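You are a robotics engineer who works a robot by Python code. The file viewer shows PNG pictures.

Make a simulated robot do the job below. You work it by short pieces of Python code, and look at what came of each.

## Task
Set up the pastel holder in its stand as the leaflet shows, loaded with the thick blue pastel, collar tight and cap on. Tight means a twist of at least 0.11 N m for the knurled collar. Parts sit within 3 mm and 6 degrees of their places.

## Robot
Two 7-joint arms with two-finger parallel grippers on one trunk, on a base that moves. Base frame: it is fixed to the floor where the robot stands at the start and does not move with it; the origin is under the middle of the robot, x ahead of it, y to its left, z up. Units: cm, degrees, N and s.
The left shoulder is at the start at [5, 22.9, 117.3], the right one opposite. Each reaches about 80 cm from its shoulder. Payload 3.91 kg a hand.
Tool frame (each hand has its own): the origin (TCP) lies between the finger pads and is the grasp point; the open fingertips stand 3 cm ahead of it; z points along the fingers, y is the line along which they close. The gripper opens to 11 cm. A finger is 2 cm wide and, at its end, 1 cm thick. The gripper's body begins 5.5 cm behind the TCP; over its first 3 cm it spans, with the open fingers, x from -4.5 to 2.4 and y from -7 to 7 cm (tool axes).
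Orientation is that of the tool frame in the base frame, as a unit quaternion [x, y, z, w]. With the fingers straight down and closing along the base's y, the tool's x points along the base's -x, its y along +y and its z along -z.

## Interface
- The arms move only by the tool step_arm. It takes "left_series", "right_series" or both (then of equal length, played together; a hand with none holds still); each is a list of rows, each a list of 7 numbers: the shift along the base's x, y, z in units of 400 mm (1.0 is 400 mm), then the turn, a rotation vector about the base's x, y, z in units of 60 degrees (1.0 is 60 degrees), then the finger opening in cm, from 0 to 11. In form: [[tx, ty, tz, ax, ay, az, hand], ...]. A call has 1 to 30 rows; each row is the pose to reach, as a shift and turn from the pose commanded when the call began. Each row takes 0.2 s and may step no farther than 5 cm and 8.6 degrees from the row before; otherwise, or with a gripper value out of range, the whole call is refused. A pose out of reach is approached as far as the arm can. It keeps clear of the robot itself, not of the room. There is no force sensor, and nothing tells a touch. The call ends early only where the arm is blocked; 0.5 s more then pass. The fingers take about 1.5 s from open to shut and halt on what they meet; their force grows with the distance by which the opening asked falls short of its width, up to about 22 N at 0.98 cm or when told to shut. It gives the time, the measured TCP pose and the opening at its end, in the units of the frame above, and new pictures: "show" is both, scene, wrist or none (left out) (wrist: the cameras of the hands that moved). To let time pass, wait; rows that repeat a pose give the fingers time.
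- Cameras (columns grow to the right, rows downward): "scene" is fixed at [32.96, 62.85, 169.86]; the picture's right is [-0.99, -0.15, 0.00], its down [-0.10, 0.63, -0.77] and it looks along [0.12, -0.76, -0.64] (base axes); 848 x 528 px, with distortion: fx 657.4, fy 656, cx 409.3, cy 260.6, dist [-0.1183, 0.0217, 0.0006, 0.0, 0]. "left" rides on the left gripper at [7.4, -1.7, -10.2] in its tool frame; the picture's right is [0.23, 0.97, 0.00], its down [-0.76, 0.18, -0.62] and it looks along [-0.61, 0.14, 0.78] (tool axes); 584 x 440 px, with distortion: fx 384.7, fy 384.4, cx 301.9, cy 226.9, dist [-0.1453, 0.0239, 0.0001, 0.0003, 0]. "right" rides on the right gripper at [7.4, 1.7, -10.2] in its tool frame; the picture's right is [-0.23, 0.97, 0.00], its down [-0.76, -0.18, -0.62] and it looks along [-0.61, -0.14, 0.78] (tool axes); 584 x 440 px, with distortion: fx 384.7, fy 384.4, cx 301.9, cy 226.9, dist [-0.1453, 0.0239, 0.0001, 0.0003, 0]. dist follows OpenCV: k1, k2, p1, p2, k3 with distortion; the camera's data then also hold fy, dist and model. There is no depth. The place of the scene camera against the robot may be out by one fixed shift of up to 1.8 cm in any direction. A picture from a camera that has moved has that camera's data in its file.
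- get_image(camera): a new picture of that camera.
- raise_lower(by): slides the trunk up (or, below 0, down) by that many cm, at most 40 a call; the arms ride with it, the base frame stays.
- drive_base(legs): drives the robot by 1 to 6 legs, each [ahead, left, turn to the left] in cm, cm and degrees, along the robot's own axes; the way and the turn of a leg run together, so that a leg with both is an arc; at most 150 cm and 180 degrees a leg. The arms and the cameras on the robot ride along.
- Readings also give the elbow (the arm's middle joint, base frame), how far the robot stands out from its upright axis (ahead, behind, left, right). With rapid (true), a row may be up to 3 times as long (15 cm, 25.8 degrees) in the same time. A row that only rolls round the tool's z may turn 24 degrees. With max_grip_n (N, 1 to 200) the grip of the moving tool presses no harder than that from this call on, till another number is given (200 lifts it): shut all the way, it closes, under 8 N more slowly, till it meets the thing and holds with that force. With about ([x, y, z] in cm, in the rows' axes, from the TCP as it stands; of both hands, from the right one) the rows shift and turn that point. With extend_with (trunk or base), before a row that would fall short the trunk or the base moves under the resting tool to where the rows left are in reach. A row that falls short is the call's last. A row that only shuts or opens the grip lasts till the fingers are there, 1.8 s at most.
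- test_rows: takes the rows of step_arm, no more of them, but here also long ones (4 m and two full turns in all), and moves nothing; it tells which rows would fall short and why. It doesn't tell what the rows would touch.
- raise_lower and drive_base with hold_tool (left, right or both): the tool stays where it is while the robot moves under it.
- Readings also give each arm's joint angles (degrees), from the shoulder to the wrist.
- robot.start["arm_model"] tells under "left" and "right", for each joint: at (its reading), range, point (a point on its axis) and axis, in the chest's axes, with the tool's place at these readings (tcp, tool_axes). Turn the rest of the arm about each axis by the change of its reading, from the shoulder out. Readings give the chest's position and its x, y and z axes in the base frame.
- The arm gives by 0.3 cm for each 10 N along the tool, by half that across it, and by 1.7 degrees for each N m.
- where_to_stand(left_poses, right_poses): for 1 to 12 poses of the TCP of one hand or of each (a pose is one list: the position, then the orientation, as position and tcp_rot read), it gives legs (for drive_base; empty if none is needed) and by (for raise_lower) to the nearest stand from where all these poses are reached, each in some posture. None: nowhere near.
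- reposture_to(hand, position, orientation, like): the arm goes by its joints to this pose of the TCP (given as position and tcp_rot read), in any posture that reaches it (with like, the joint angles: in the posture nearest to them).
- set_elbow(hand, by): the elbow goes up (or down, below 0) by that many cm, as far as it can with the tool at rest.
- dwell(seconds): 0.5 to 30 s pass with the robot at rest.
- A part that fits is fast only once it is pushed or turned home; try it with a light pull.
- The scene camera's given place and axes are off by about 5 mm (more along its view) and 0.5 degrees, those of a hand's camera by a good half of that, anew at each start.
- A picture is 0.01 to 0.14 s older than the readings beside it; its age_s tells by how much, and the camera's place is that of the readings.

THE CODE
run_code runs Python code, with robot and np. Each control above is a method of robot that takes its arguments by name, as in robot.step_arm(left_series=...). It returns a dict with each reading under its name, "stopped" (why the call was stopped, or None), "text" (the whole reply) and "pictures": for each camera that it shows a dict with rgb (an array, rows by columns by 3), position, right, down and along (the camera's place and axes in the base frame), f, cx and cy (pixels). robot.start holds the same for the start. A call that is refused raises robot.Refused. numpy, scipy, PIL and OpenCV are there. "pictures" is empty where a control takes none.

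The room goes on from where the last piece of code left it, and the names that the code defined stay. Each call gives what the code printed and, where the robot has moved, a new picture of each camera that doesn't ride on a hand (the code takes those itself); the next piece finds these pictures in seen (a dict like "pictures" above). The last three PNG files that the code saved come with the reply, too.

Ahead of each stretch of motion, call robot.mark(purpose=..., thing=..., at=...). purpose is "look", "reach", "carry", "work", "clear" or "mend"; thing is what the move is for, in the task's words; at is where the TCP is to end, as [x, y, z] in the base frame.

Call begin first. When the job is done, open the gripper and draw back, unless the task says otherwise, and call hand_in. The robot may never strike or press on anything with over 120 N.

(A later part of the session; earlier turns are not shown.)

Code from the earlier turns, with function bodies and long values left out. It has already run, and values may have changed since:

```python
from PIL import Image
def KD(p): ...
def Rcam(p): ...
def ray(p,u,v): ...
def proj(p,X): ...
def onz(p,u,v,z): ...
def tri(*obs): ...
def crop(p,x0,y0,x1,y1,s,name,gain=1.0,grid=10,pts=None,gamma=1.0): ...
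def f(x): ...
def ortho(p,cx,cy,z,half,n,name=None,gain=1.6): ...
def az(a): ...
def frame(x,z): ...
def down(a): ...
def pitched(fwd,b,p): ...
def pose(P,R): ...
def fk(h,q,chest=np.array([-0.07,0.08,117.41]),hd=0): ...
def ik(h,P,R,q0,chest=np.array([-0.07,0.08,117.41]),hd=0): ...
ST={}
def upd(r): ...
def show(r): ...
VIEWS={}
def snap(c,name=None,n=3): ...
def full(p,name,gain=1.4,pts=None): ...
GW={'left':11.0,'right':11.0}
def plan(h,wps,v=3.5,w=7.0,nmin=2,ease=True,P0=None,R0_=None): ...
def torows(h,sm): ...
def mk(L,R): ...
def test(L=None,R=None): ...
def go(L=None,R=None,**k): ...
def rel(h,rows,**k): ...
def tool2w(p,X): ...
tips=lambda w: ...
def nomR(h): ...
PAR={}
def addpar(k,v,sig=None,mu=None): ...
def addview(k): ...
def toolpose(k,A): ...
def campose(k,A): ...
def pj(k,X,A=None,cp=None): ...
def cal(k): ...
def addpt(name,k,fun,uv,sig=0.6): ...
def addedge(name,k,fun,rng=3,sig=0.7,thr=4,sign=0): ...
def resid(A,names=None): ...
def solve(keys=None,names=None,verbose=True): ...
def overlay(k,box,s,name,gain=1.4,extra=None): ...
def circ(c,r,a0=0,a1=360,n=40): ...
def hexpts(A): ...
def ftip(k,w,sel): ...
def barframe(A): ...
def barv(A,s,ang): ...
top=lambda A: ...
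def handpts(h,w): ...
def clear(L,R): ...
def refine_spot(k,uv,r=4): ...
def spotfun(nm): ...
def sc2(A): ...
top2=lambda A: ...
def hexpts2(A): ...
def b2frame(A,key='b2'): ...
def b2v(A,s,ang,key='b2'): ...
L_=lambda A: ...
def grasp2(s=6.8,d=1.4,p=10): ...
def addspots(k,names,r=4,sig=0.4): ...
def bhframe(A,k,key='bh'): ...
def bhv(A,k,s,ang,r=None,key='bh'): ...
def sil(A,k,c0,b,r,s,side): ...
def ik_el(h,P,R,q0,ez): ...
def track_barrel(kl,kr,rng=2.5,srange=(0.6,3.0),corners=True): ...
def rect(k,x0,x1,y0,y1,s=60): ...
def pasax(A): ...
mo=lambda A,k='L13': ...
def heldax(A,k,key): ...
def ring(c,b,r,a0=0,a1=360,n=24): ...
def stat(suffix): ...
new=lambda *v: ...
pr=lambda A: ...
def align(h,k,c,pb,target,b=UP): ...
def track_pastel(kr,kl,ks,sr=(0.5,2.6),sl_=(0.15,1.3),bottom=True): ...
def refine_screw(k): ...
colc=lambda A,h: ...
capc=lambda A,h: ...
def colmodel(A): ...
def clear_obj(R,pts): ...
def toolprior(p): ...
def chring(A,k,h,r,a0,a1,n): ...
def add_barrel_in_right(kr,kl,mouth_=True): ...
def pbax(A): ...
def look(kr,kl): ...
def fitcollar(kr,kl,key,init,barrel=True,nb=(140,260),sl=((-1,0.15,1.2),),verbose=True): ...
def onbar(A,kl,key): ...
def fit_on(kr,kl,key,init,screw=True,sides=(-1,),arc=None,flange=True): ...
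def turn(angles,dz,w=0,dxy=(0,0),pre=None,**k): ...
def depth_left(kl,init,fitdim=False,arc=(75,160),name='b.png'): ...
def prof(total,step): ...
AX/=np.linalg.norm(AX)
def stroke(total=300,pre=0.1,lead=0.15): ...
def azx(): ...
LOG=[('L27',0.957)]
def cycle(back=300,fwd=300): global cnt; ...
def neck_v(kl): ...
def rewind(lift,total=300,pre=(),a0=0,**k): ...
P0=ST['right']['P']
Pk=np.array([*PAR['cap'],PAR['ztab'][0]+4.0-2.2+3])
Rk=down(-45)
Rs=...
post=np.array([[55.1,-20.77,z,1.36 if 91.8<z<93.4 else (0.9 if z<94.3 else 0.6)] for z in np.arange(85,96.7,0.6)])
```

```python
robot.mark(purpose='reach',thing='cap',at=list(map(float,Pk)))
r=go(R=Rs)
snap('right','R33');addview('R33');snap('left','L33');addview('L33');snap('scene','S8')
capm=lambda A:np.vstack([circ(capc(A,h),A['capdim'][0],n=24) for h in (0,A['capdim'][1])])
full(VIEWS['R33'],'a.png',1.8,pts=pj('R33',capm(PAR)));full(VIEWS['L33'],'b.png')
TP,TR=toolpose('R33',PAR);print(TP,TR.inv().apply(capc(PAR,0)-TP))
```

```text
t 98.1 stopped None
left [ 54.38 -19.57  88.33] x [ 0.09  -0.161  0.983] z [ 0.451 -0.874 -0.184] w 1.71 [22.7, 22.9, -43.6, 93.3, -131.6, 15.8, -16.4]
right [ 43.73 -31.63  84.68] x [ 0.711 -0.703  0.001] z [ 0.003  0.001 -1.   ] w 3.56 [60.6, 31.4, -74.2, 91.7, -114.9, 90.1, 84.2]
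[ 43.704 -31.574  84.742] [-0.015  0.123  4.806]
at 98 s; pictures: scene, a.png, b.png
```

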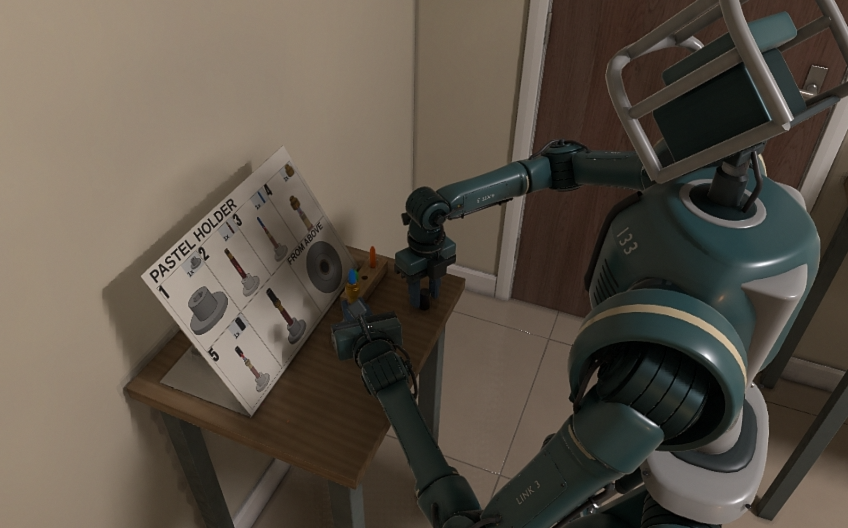

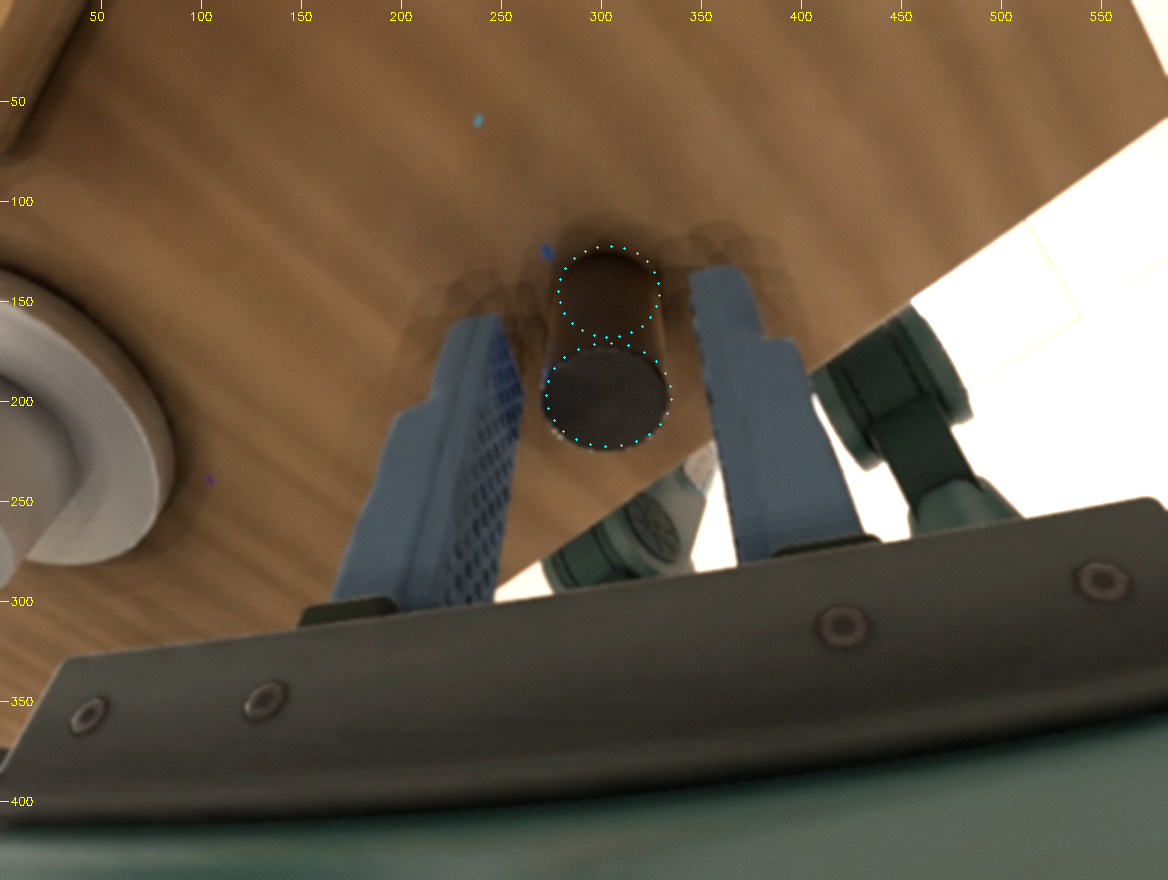

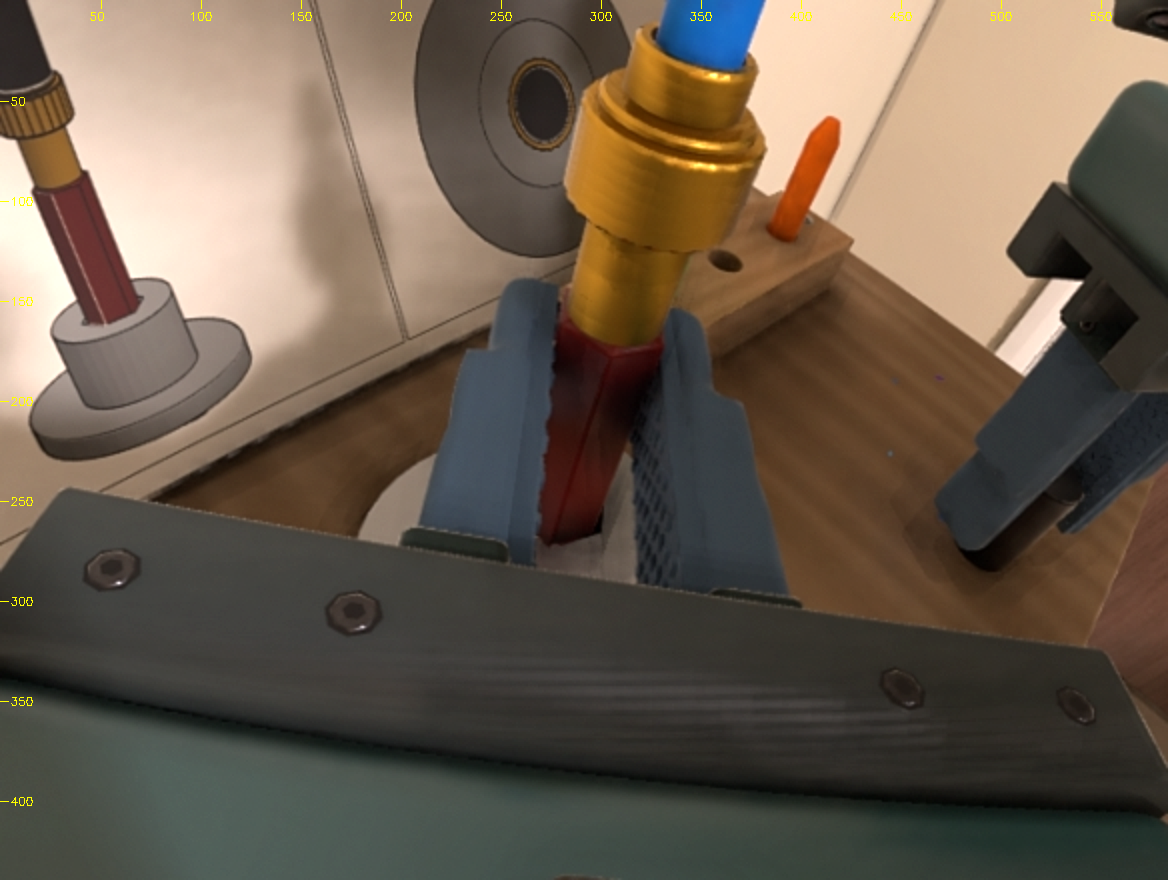

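```python
addspots('R33',['grey','bl','purple'],r=6);addspots('L33',['grey','purple2','bg'])
solve(['v_R33','v_L33'],new('R33','L33'),verbose=False)
TP,TR=toolpose('R33',PAR);kin=TR.inv().apply(capc(PAR,0)-TP);print(TP,kin)
r=rel('right',[[0,0,0,0,0,0,0]],max_grip_n=200)
snap('right','R34');addview('R34');crop(VIEWS['R34'],220,100,400,250,5,'c.png',2.2)
o,b,_,_=bhframe(PAR,'L33');mouth=o+b*PAR['brass'][1];print(mouth,b)
assert 1.8<r['right_width']<2.35
Rk2=down(27);Ph=np.array([mouth[0],mouth[1]+0.02,97.6])-Rk2.apply([kin[0],0,kin[2]])
ST['right']['P'],ST['right']['R']=TP,TR
Rs=plan('right',[(TP+[0,0,3.5],down(-40),0),(TP+[1.5,1.2,11],down(-18),0),(np.array([50,-26,102.0]),down(8),0),(Ph+[-1.0,-1.0,0.6],down(24),0),(Ph,Rk2,0)],v=2.5,w=7)
print(np.array([s[0] for s in Rs]).round(1));RsW=[(a,b_,2.2) for a,b_,c_ in Rs];print(clear([(ST['left']['P'],ST['left']['R'],1.7)],RsW));test(R=Rs)
robot.mark(purpose='carry',thing='cap',at=[55.05,-20.8,98.3])
r=go(R=Rs)
snap('right','R35');addview('R35');snap('left','L35');addview('L35');snap('scene','S9')
full(VIEWS['R35'],'a.png',1.6);crop(VIEWS['S9'],320,230,390,310,10,'b.png',2)
```

```text
grey [-1.7  2.8]; bl [-1.6  2.5]; purple [-1.4  1.8]; 
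grey [-0.3  0.3]; purple2 [-0.2  0.3]; bg [-0.1  0.2]; 
[ 43.694 -31.678  84.687] [-0.082  0.039  4.751]
t 99.1 stopped None
left [ 54.39 -19.57  88.33] x [ 0.09  -0.161  0.983] z [ 0.451 -0.874 -0.184] w 1.71 [22.7, 22.9, -43.6, 93.3, -131.6, 15.8, -16.4]
right [ 43.73 -31.64  84.69] x [ 0.711 -0.703  0.001] z [ 0.003  0.001 -1.   ] w 2.12 [60.7, 31.4, -74.2, 91.7, -114.9, 90.1, 84.3]
[ 55.034 -20.728  93.275] [-0.003  0.01   1.   ]
[[ 43.7 -31.7  85.9]
 [ 43.7 -31.7  88.3]
 [ 43.9 -31.5  90.6]
 [ 44.4 -31.1  93. ]
 [ 45.  -30.6  95.2]
 [ 45.8 -29.9  97.1]
 [ 47.  -28.9  99.1]
 [ 48.3 -27.6 100.8]
 [ 49.8 -26.2 101.9]
 [ 51.3 -24.7 102.5]
 [ 53.  -22.9 102.9]
 [ 54.5 -21.3 102.8]
 [ 55.1 -20.7 102.4]]
[7.1 8.5 9.7 9.5 9.5 9.6 9.8 9.9 9.9 9.5 7.8 6.5 6. ]
every row is in reach
t 102.1 stopped None
left [ 54.39 -19.58  88.33] x [ 0.09  -0.161  0.983] z [ 0.451 -0.874 -0.184] w 1.71 [22.6, 22.9, -43.5, 93.3, -131.6, 15.8, -16.4]
right [ 55.1  -20.62 102.29] x [ 0.893  0.449 -0.005] z [-0.007  0.003 -1.   ] w 2.12 [88.6, 2.8, -78.7, 57.8, -96.9, 98.9, 10.6]
at 102 s; pictures: scene, c.png, a.png, b.png
```

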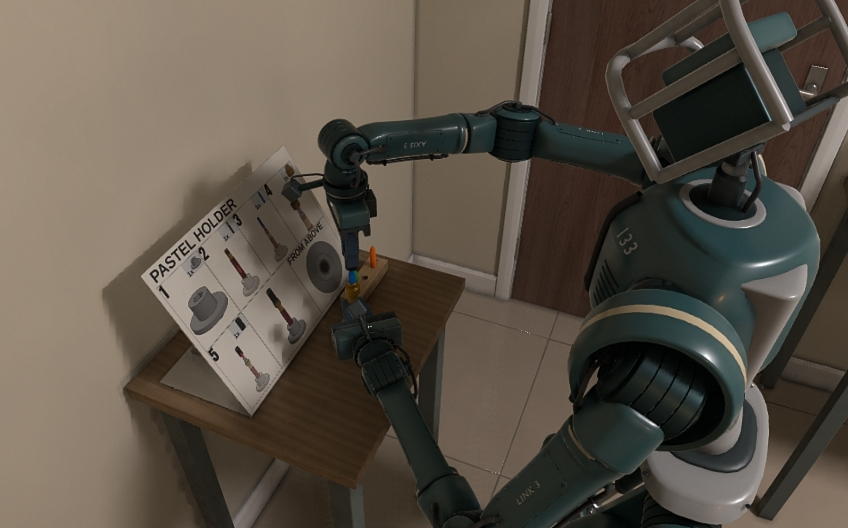

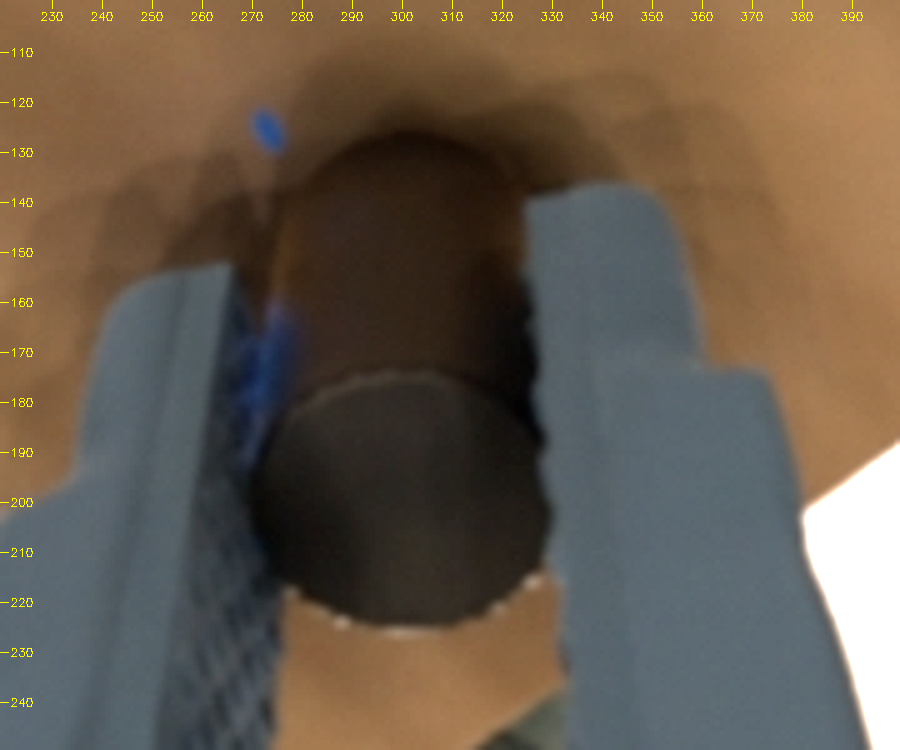

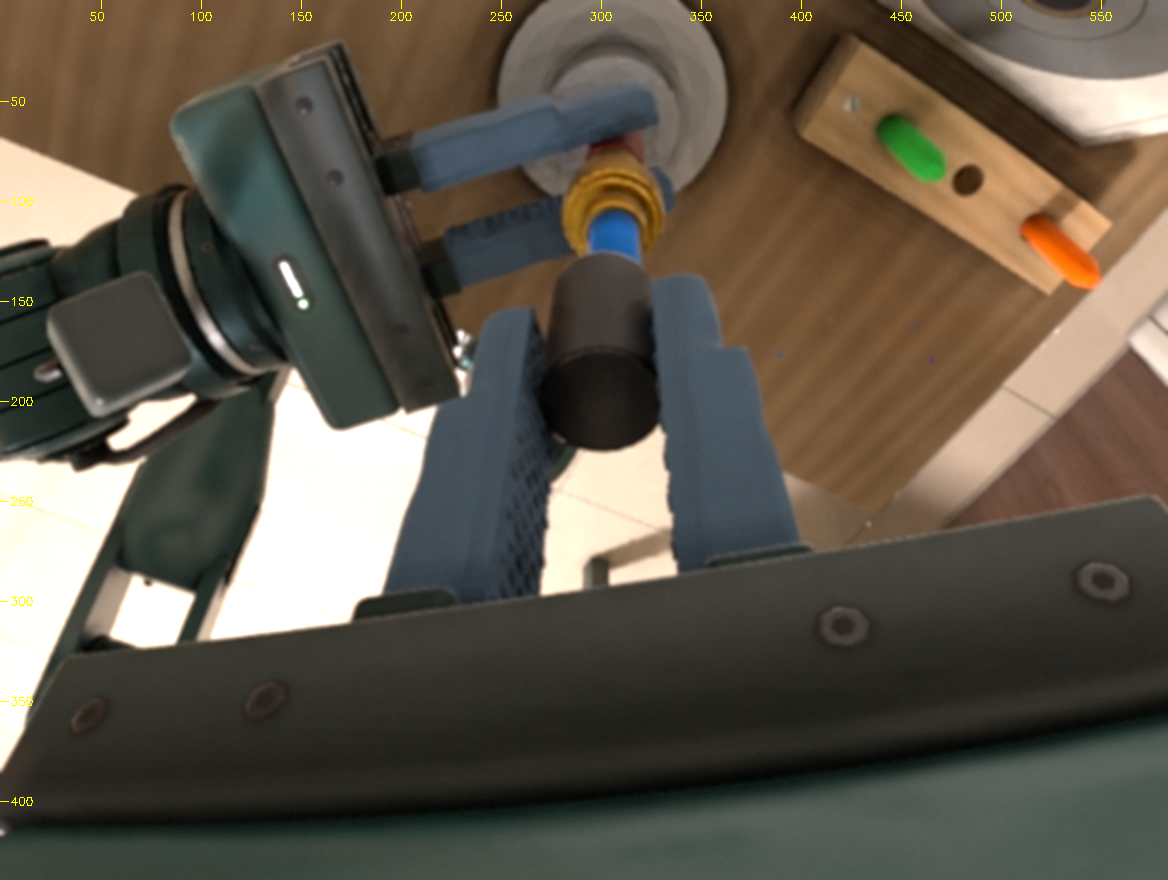

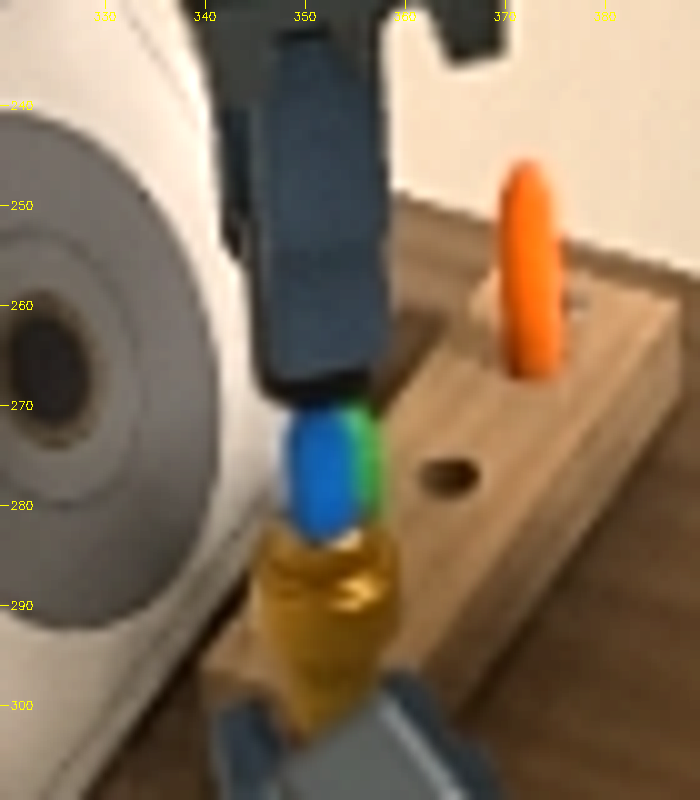

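```python
addpar('kh',[-0.08,0,4.75,0,0],[.1,.05,.06,0.4,0.4]);addpar('kr',[1.1],[0.03])
addpar('dc',[1.304,0,0],[0.03,0.03,0.03])
def cax(A,kl):
    c,b=onbar(A,kl,'dc');return c+[A['dc'][1],A['dc'][2],0],b
def cring(A,kl,h,r,a0,a1,n): c,b=cax(A,kl);return ring(c+b*h,b,r,a0,a1,n)
def kring(A,kr,h,a0,a1,n): c,b=heldax(A,kr,'kh');return ring(c+b*h,b,A['kr'][0],a0,a1,n)
def fitcap(kr,kl,leftcap=None,neck=True,keys=('kh',)):
    addspots(kl,['grey','purple2','bg','bl']);addspots(kr,['purple2','bl'],r=5)
    addpt('screw',kr,lambda A:A['screw'][None],refine_screw(kr),1.5)
    for it in range(3):
        rg=4 if it==0 else 2.5
        addedge('kb',kr,lambda A:kring(A,kr,0,-40,95,14),rng=rg,thr=2)
        addedge('kt',kr,lambda A:kring(A,kr,3.98,160,260,12),rng=2.5,thr=2)
        if neck:
            for sd in (-1,1):
                addedge('ck%d'%sd,kr,lambda A,sd=sd:sil(A,kr,*cax(A,kl),1.34,np.linspace(0.5,1.3,5),sd),rng=rg,thr=2)
        addedge('cb',kl,lambda A:cring(A,kl,0,A['cg'][0],50,180,20),rng=2.5,thr=2)
        for sd in (-1,1):
            addedge('cn%d'%sd,kl,lambda A,sd=sd:sil(A,kl,*cax(A,kl),A['cg'][1],np.linspace(1.85,2.2,5),sd),rng=2.5)
            if leftcap: addedge('ks%d'%sd,kl,lambda A,sd=sd:sil(A,kl,*heldax(A,kr,'kh'),A['kr'][0],np.linspace(*leftcap,6),sd),rng=rg+1)
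        if leftcap: addedge('kb',kl,lambda A:kring(A,kr,0,55,180,16),rng=rg+1)
        solve(list(keys)+['kr','dc','v_'+kr,'v_'+kl],new(kr,kl),verbose=False)
    stat((kr,kl));c,pb=heldax(PAR,kr,'kh');o,b=cax(PAR,kl);nt=o+b*PAR['cg'][2]
    print('cap bottom - neck top',c-nt,pb,b,'kh',PAR['kh'],PAR['kr'],PAR['dc'],'neck top',nt)
    overlay(kr,(250,60,360,240),6,'a.png',1.8);overlay(kl,(260,0,430,150),6,'b.png',1.4)
    return c,pb,nt
c,pb,nt=fitcap('R35','L35')
```

```text
grey [-0.2  0.3]; purple2 [-0.5  0.1]; bg [-0.1  0.2]; bl [-0.1  0.3]; 
purple2 [-0.1 -0.5]; bl [-0.1 -0.8]; 
{'grey@L35': (2, 0.01), 'purple2@L35': (2, 0.23), 'bg@L35': (2, 0.06), 'bl@L35': (2, 0.07), 'purple2@R35': (2, 0.07), 'bl@R35': (2, 0.23), 'screw@R35': (2, 0.46), 'kb@R35': (14, 0.3), 'kt@R35': (12, 0.25), 'ck-1@R35': (5, 1.12), 'ck1@R35': (5, 0.21), 'cb@L35': (20, 0.61), 'cn-1@L35': (5, 1.21), 'cn1@L35': (5, 0.16)}
cap bottom - neck top [-0.053  0.17   3.38 ] [ 0.01  -0.002  1.   ] [-0.002  0.01   1.   ] kh [-0.111 -0.023  4.774  0.204  0.092] [1.063] [ 1.315 -0.008 -0.01 ] neck top [ 55.03  -20.783  94.282]
at 102 s; pictures: a.png, b.png
```

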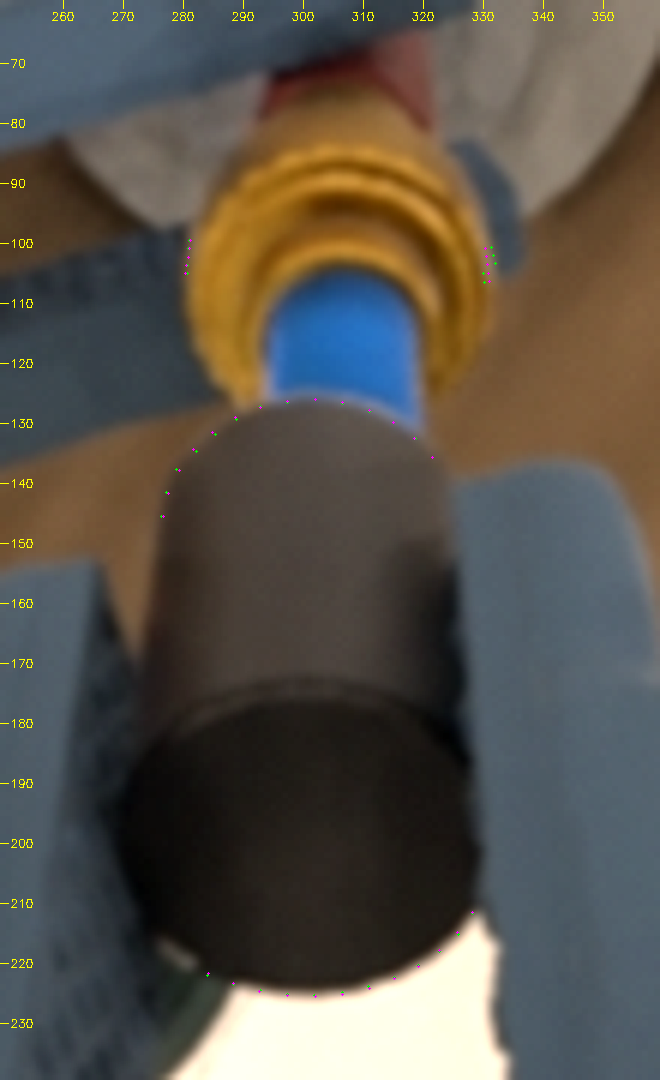

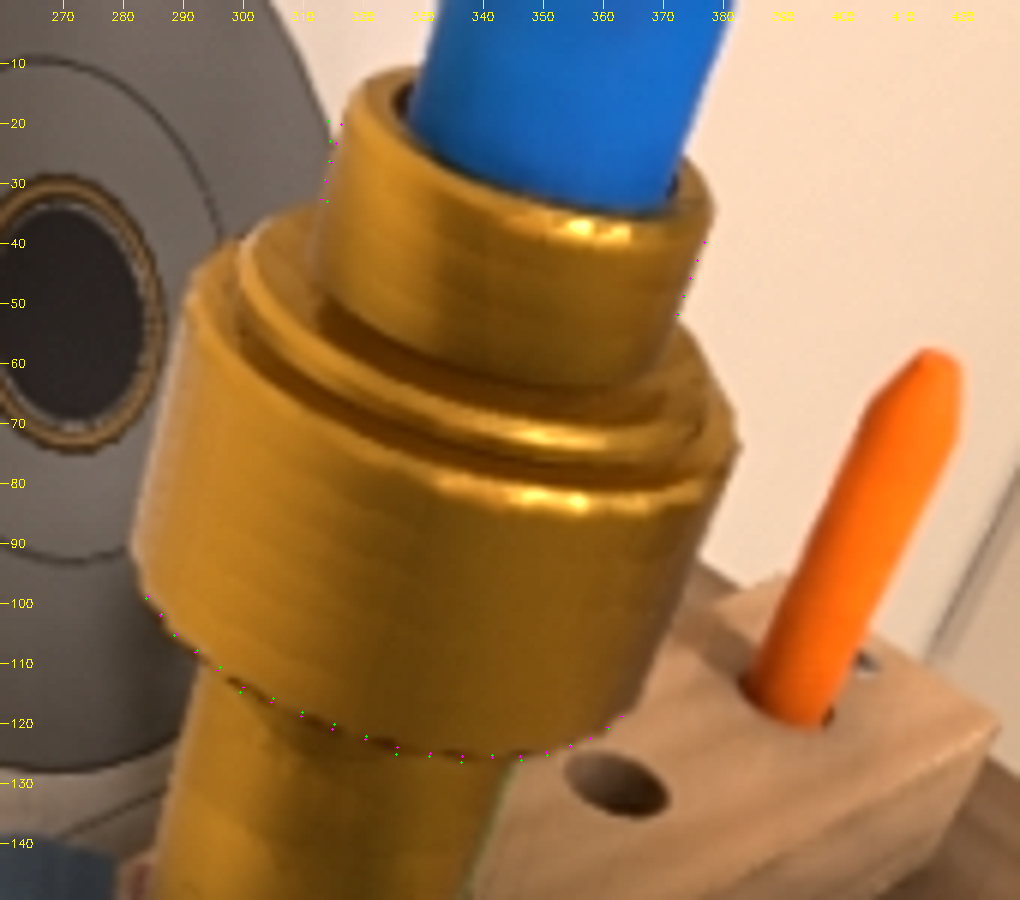

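```python
d,rvd=align('right','R35',c,pb,nt,np.array([-0.001,0.006,1]));print(d,rvd)
r=rel('right',[[d[0],d[1],d[2]+z,*rvd,0] for z in (3.0,2.4,1.7,1.0,0.45,0.2)])
c,pb,nt=fitcap('R36','L36',leftcap=(0.02,0.3)) if [snap('right','R36'),addview('R36'),snap('left','L36'),addview('L36')] else None
```

```text
[ 0.002 -0.13  -3.379] [-0.471 -0.62   0.003]
t 103.5 stopped None
left [ 54.39 -19.58  88.33] x [ 0.09  -0.161  0.983] z [ 0.451 -0.874 -0.184] w 1.71 [22.6, 22.9, -43.5, 93.3, -131.6, 15.8, -16.4]
right [ 55.23 -20.69  99.12] x [0.894 0.448 0.004] z [ 0.008 -0.006 -1.   ] w 2.12 [85.8, 3.5, -80.4, 59.2, -98.9, 95.7, 11.1]
grey [-0.3  0.2]; purple2 [-0.1  0.3]; bg [-0.2  0.2]; bl [-0.1  0.3]; 
purple2 [-0.3 -1. ]; bl [-0.  -1.2]; 
{'grey@L36': (2, 0.1), 'purple2@L36': (2, 0.05), 'bg@L36': (2, 0.03), 'bl@L36': (2, 0.02), 'purple2@R36': (2, 0.16), 'bl@R36': (2, 0.17), 'screw@R36': (2, 0.2), 'kb@R36': (14, 1.17), 'kt@R36': (11, 0.29), 'ck-1@R36': (5, 0.8), 'ck1@R36': (5, 1.45), 'cb@L36': (20, 0.62), 'cn-1@L36': (5, 0.76), 'ks-1@L36': (3, 1.22), 'cn1@L36': (5, 0.08), 'ks1@L36': (6, 0.73), 'kb@L36': (12, 1.82)}
cap bottom - neck top [ 0.028 -0.095  0.101] [-0.     0.015  1.   ] [-0.002  0.01   1.   ] kh [-0.115  0.023  4.82   0.558 -0.277] [1.099] [ 1.317 -0.011 -0.015] neck top [ 55.031 -20.765  94.283]
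at 104 s; pictures: scene, a.png, b.png
```

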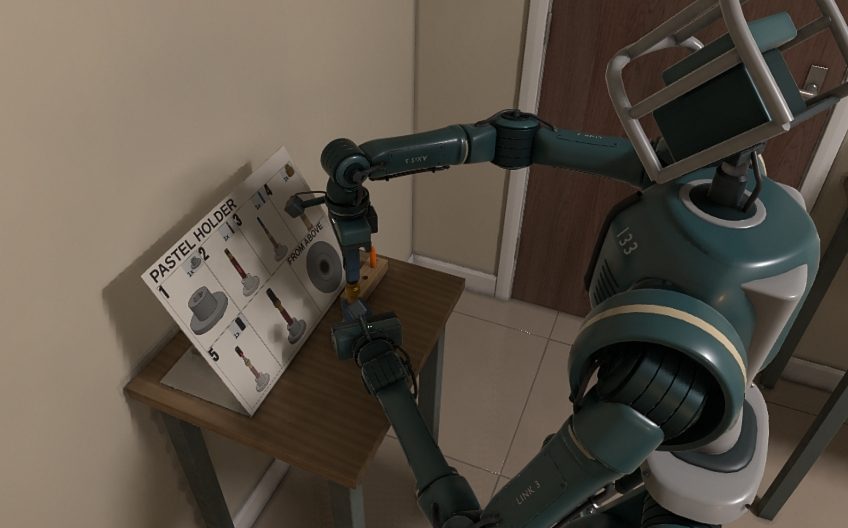

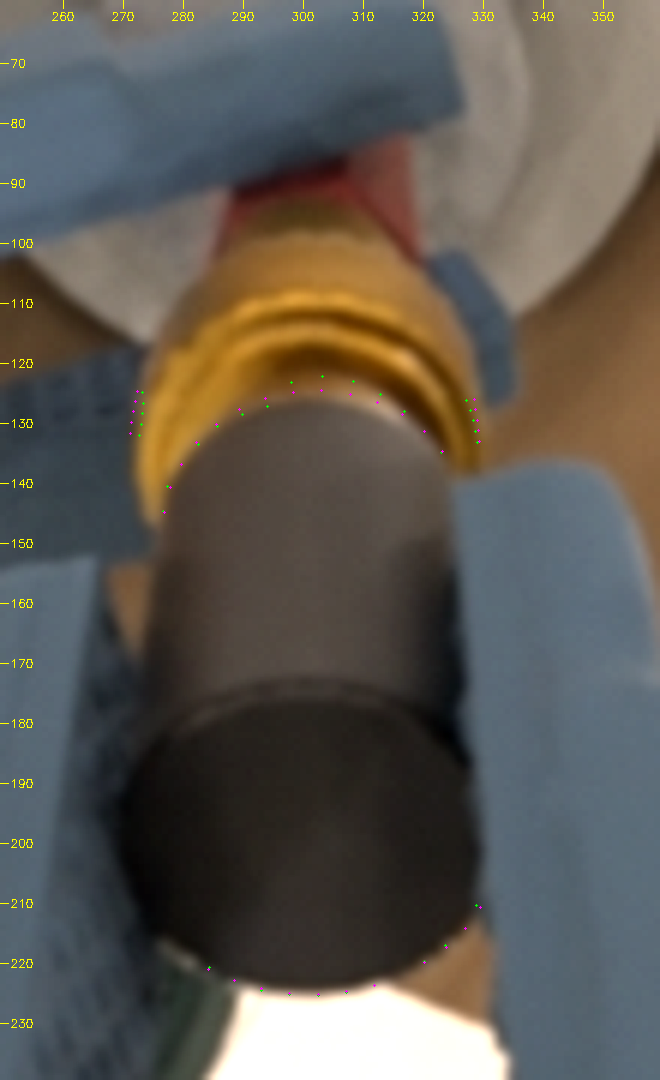

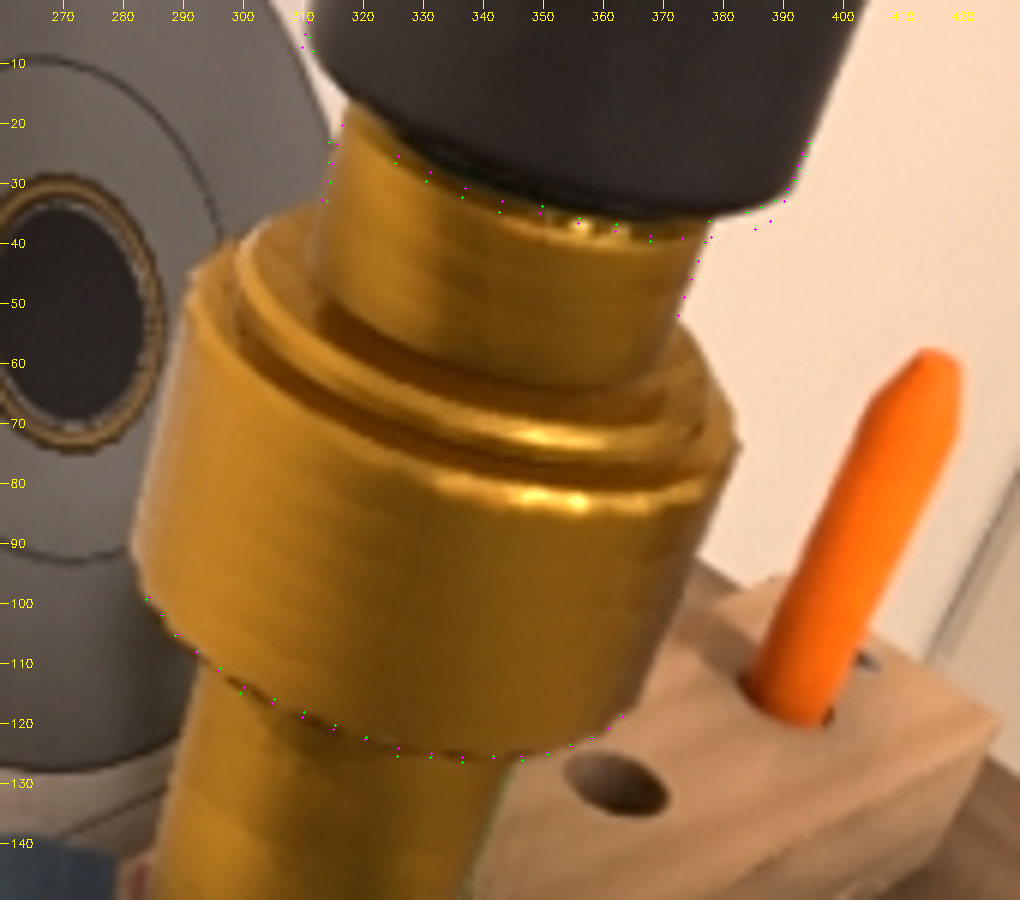

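```python
PAR['kh']=np.array([-0.111,-0.01,4.774,0.2,0.05])
robot.mark(purpose='work',thing='cap',at=[55.15,-20.7,98.2])
r=rel('right',[[-0.015,0.03,-z,0,0,0,0] for z in (0.1,0.3,0.55,0.8)])
snap('right','R37');addview('R37');snap('left','L37');addview('L37');print(toolpose('R37',PAR)[0],toolpose('R36',PAR)[0])
crop(VIEWS['R37'],250,60,360,240,6,'a.png',1.8);crop(VIEWS['L37'],260,0,430,150,6,'b.png',1.4)
```

```text
t 104.6 stopped None
left [ 54.39 -19.58  88.33] x [ 0.09  -0.161  0.983] z [ 0.451 -0.874 -0.184] w 1.71 [22.6, 22.9, -43.5, 93.3, -131.6, 15.8, -16.4]
right [ 55.06 -20.72  98.33] x [0.894 0.448 0.004] z [ 0.008 -0.006 -1.   ] w 2.12 [85.1, 3.5, -80.8, 59.1, -99.2, 94.9, 11.0]
[ 55.074 -20.742  98.434] [ 55.119 -20.756  99.204]
at 105 s; pictures: scene, a.png, b.png
```

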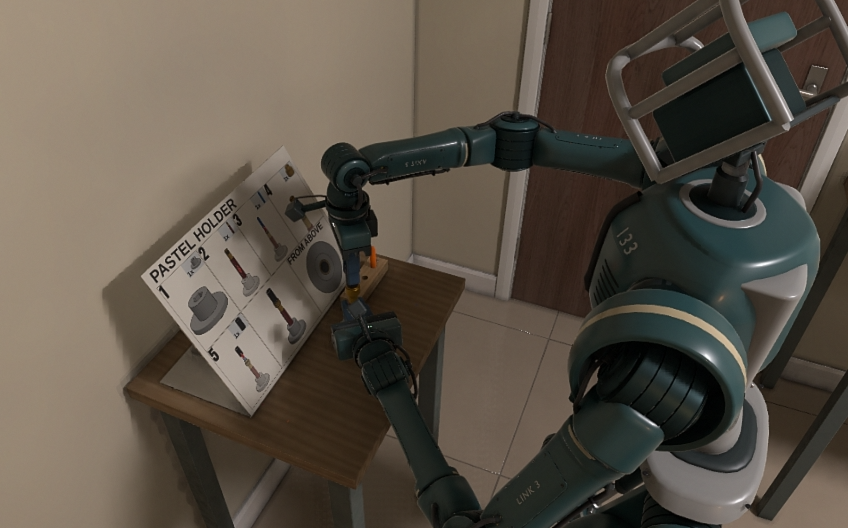

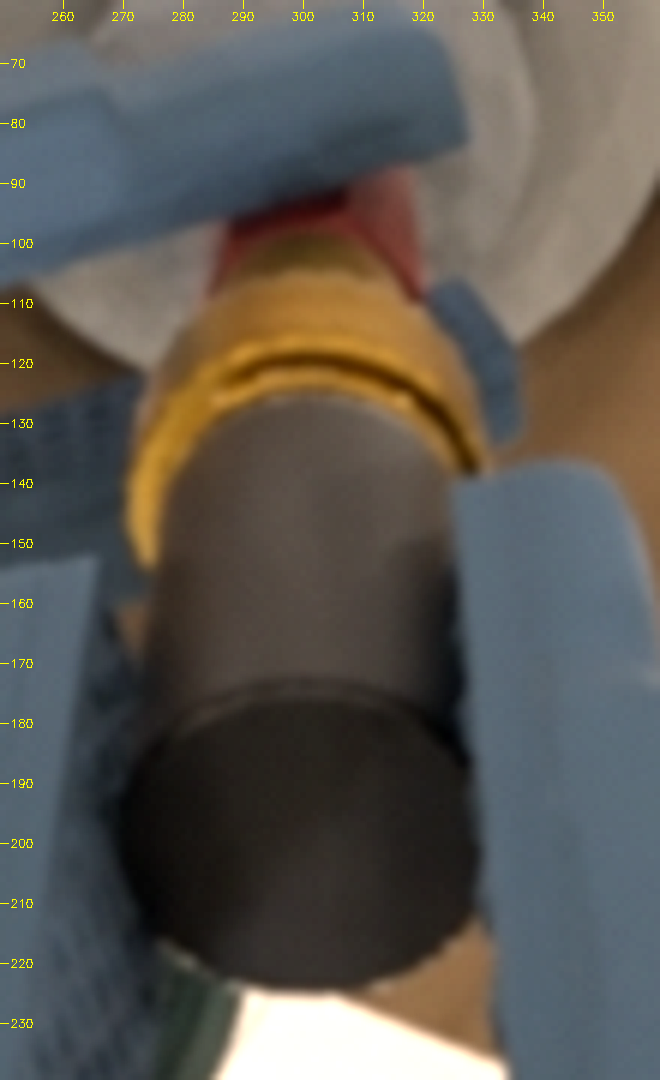

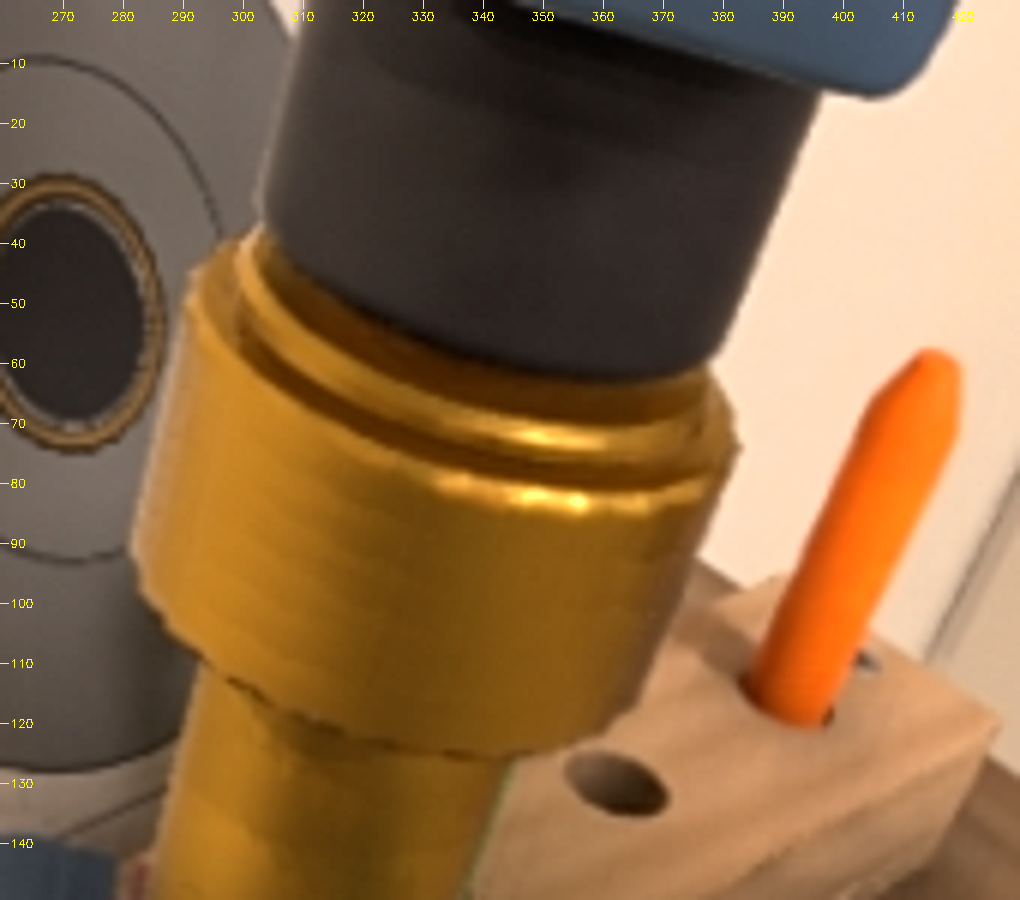

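```python
r=rel('right',[[0,0,-z,0,0,0,0] for z in (0.2,0.42,0.64,0.82)])
snap('right','R38');addview('R38');snap('left','L38');addview('L38');print(toolpose('R38',PAR)[0])
crop(VIEWS['R38'],250,60,360,240,6,'a.png',1.8);crop(VIEWS['L38'],260,0,430,150,6,'b.png',1.4)
```

```text
t 105.7 stopped None
left [ 54.37 -19.55  88.32] x [ 0.087 -0.157  0.984] z [ 0.451 -0.874 -0.18 ] w 1.71 [22.7, 23.0, -43.7, 93.1, -131.4, 15.4, -16.6]
right [ 55.13 -20.69  98.17] x [0.893 0.449 0.003] z [ 0.005 -0.003 -1.   ] w 2.12 [84.8, 3.5, -80.8, 59.0, -99.3, 94.7, 10.8]
[ 55.097 -20.685  98.206]
at 106 s; pictures: scene, a.png, b.png
```

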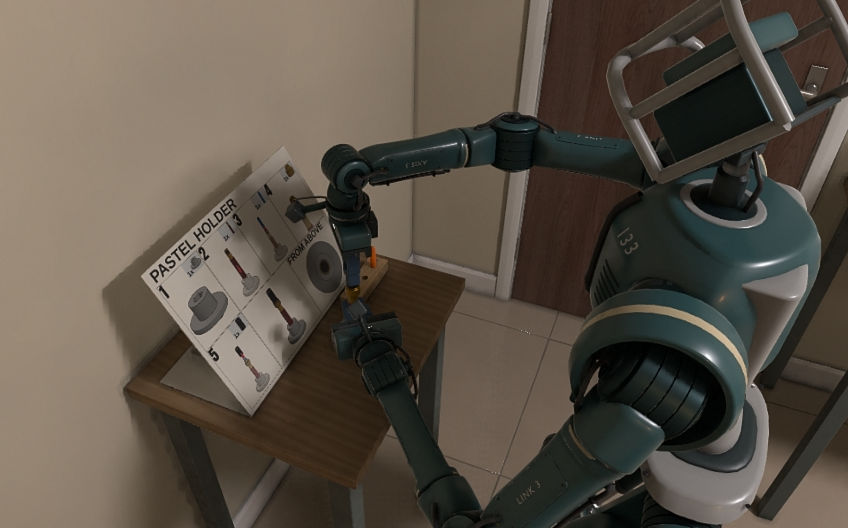

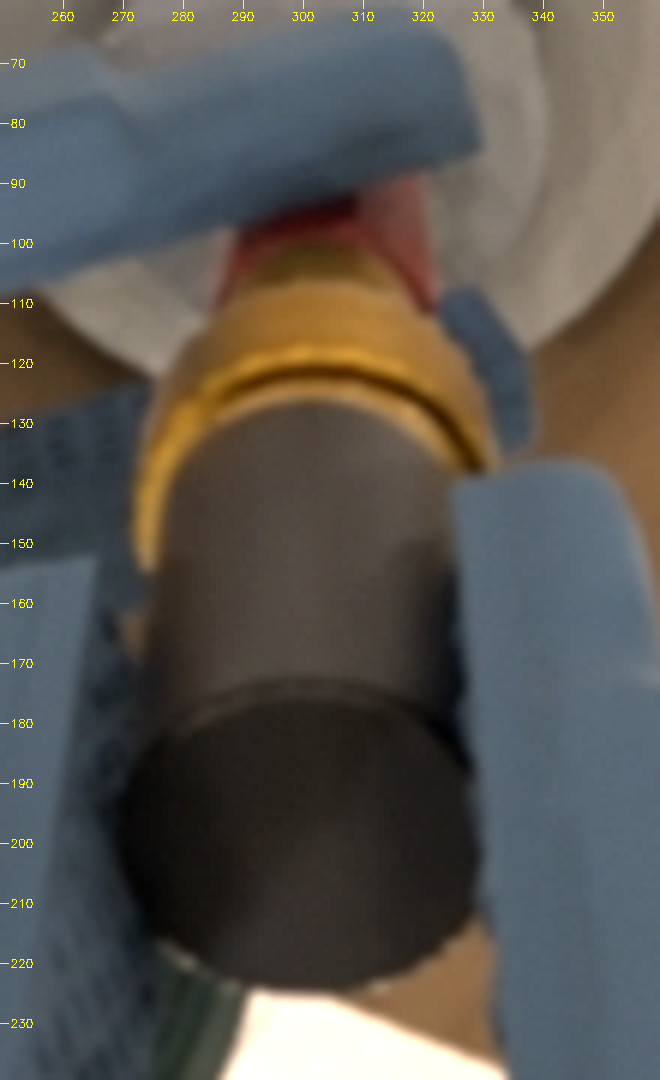

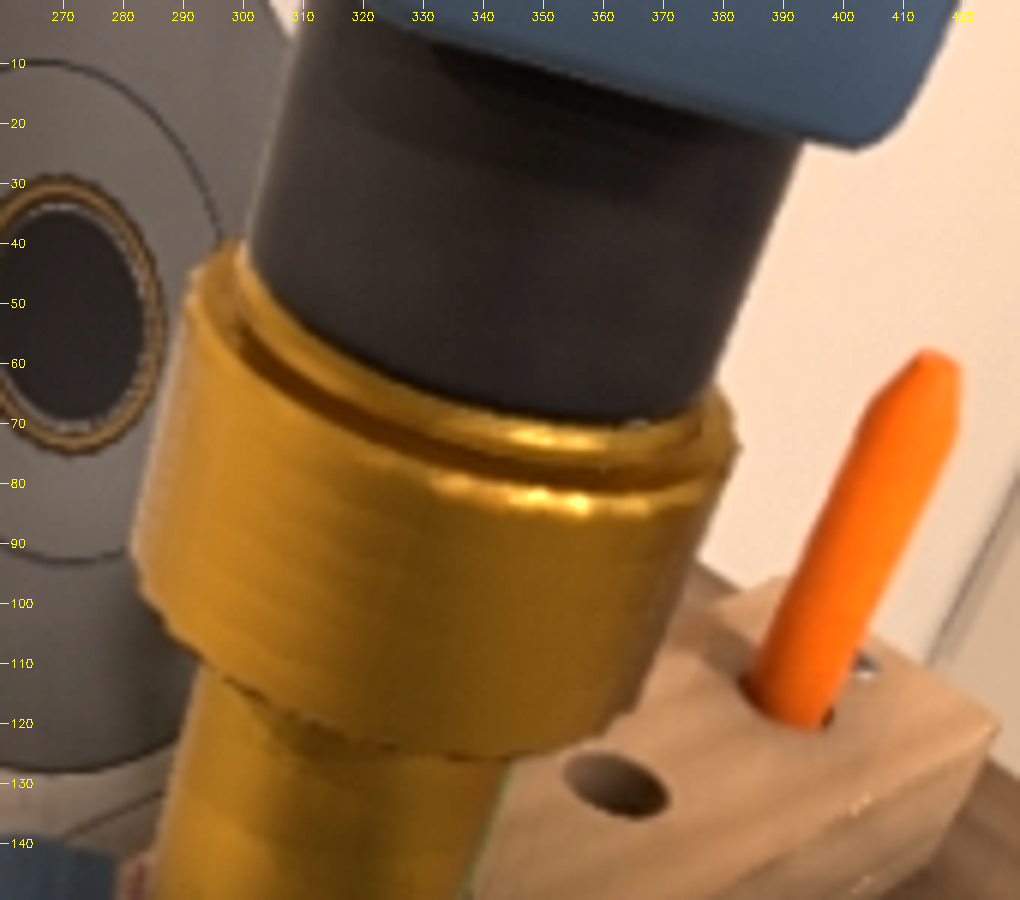

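```python
r=rel('right',[[0,0,z,0,0,0,0] for z in (0.3,0.6,0.74)])
snap('right','R39');addview('R39');snap('left','L39');addview('L39');print(toolpose('R39',PAR)[0])
a=crop(VIEWS['L38'],280,0,420,130,5,None,1.4);b_=crop(VIEWS['L39'],280,0,420,130,5,None,1.4);Image.fromarray(np.hstack([a,b_])).save('a.png')
```

```text
t 106.3 stopped None
left [ 54.37 -19.55  88.33] x [ 0.087 -0.157  0.984] z [ 0.451 -0.874 -0.18 ] w 1.71 [22.7, 23.0, -43.7, 93.3, -131.4, 15.5, -16.5]
right [ 55.13 -20.69  98.19] x [0.893 0.449 0.001] z [ 0.003 -0.005 -1.   ] w 2.12 [84.9, 3.5, -80.9, 59.2, -99.2, 94.9, 11.0]
[ 55.095 -20.689  98.228]
at 106 s; pictures: scene, a.png
```

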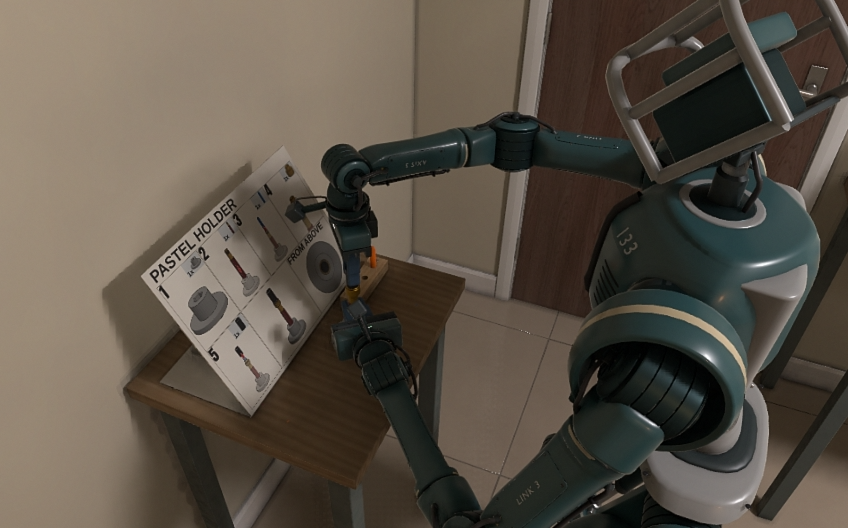

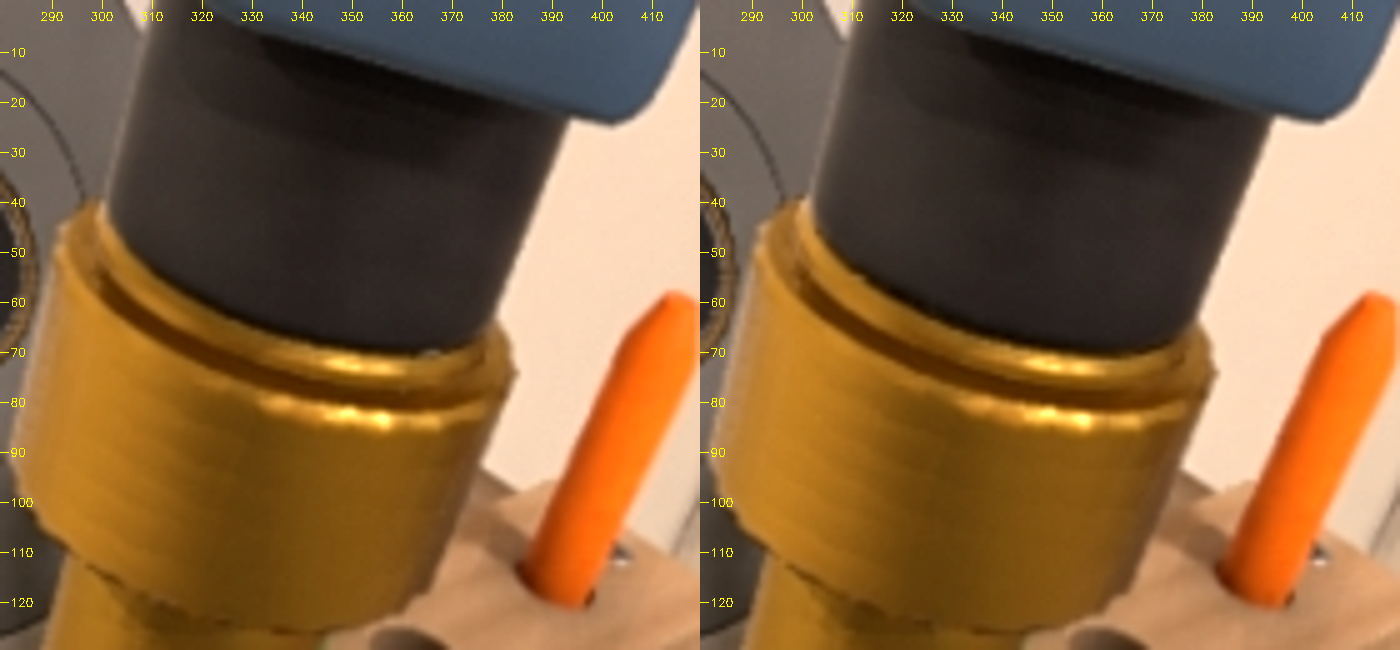

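```python
robot.mark(purpose='clear',thing='pastel holder',at=[49.5,-10.0,92.5])
r=upd(robot.step_arm(left_series=[[0,0,0,0,0,0,4.6]],right_series=[[0,0,0,0,0,0,4.6]]));show(r);GW.update(left=4.6,right=4.6)
PL,RL=ST['left']['P'],ST['left']['R'];PR,RR=ST['right']['P'],ST['right']['R']
Ls=plan('left',[(PL+5*az(117)+[0,0,0.6],RL,5.5),(PL+11*az(117)+[0,0,4.5],RL,8)],v=2.0)
Rs=plan('right',[(PR+[0,0,4.2],RR,5.5),(PR+[-6,-8,8],RR,8)],v=2.4)
print(len(Ls),len(Rs),clear(Ls,Rs));test(Ls,Rs)
```

```text
t 107.2 stopped None
left [ 54.38 -19.59  88.33] x [ 0.089 -0.165  0.982] z [ 0.45  -0.873 -0.187] w 4.61 [22.6, 22.8, -43.3, 93.4, -132.0, 16.4, -16.3]
right [ 55.13 -20.69  98.19] x [0.893 0.449 0.001] z [ 0.003 -0.005 -1.   ] w 4.64 [84.9, 3.5, -80.9, 59.2, -99.2, 94.8, 11.0]
8 8 [ 5.5  7.1  8.7 10.8 11.3 11.8 12.6 13. ]
every row is in reach
at 107 s; pictures: scene
```

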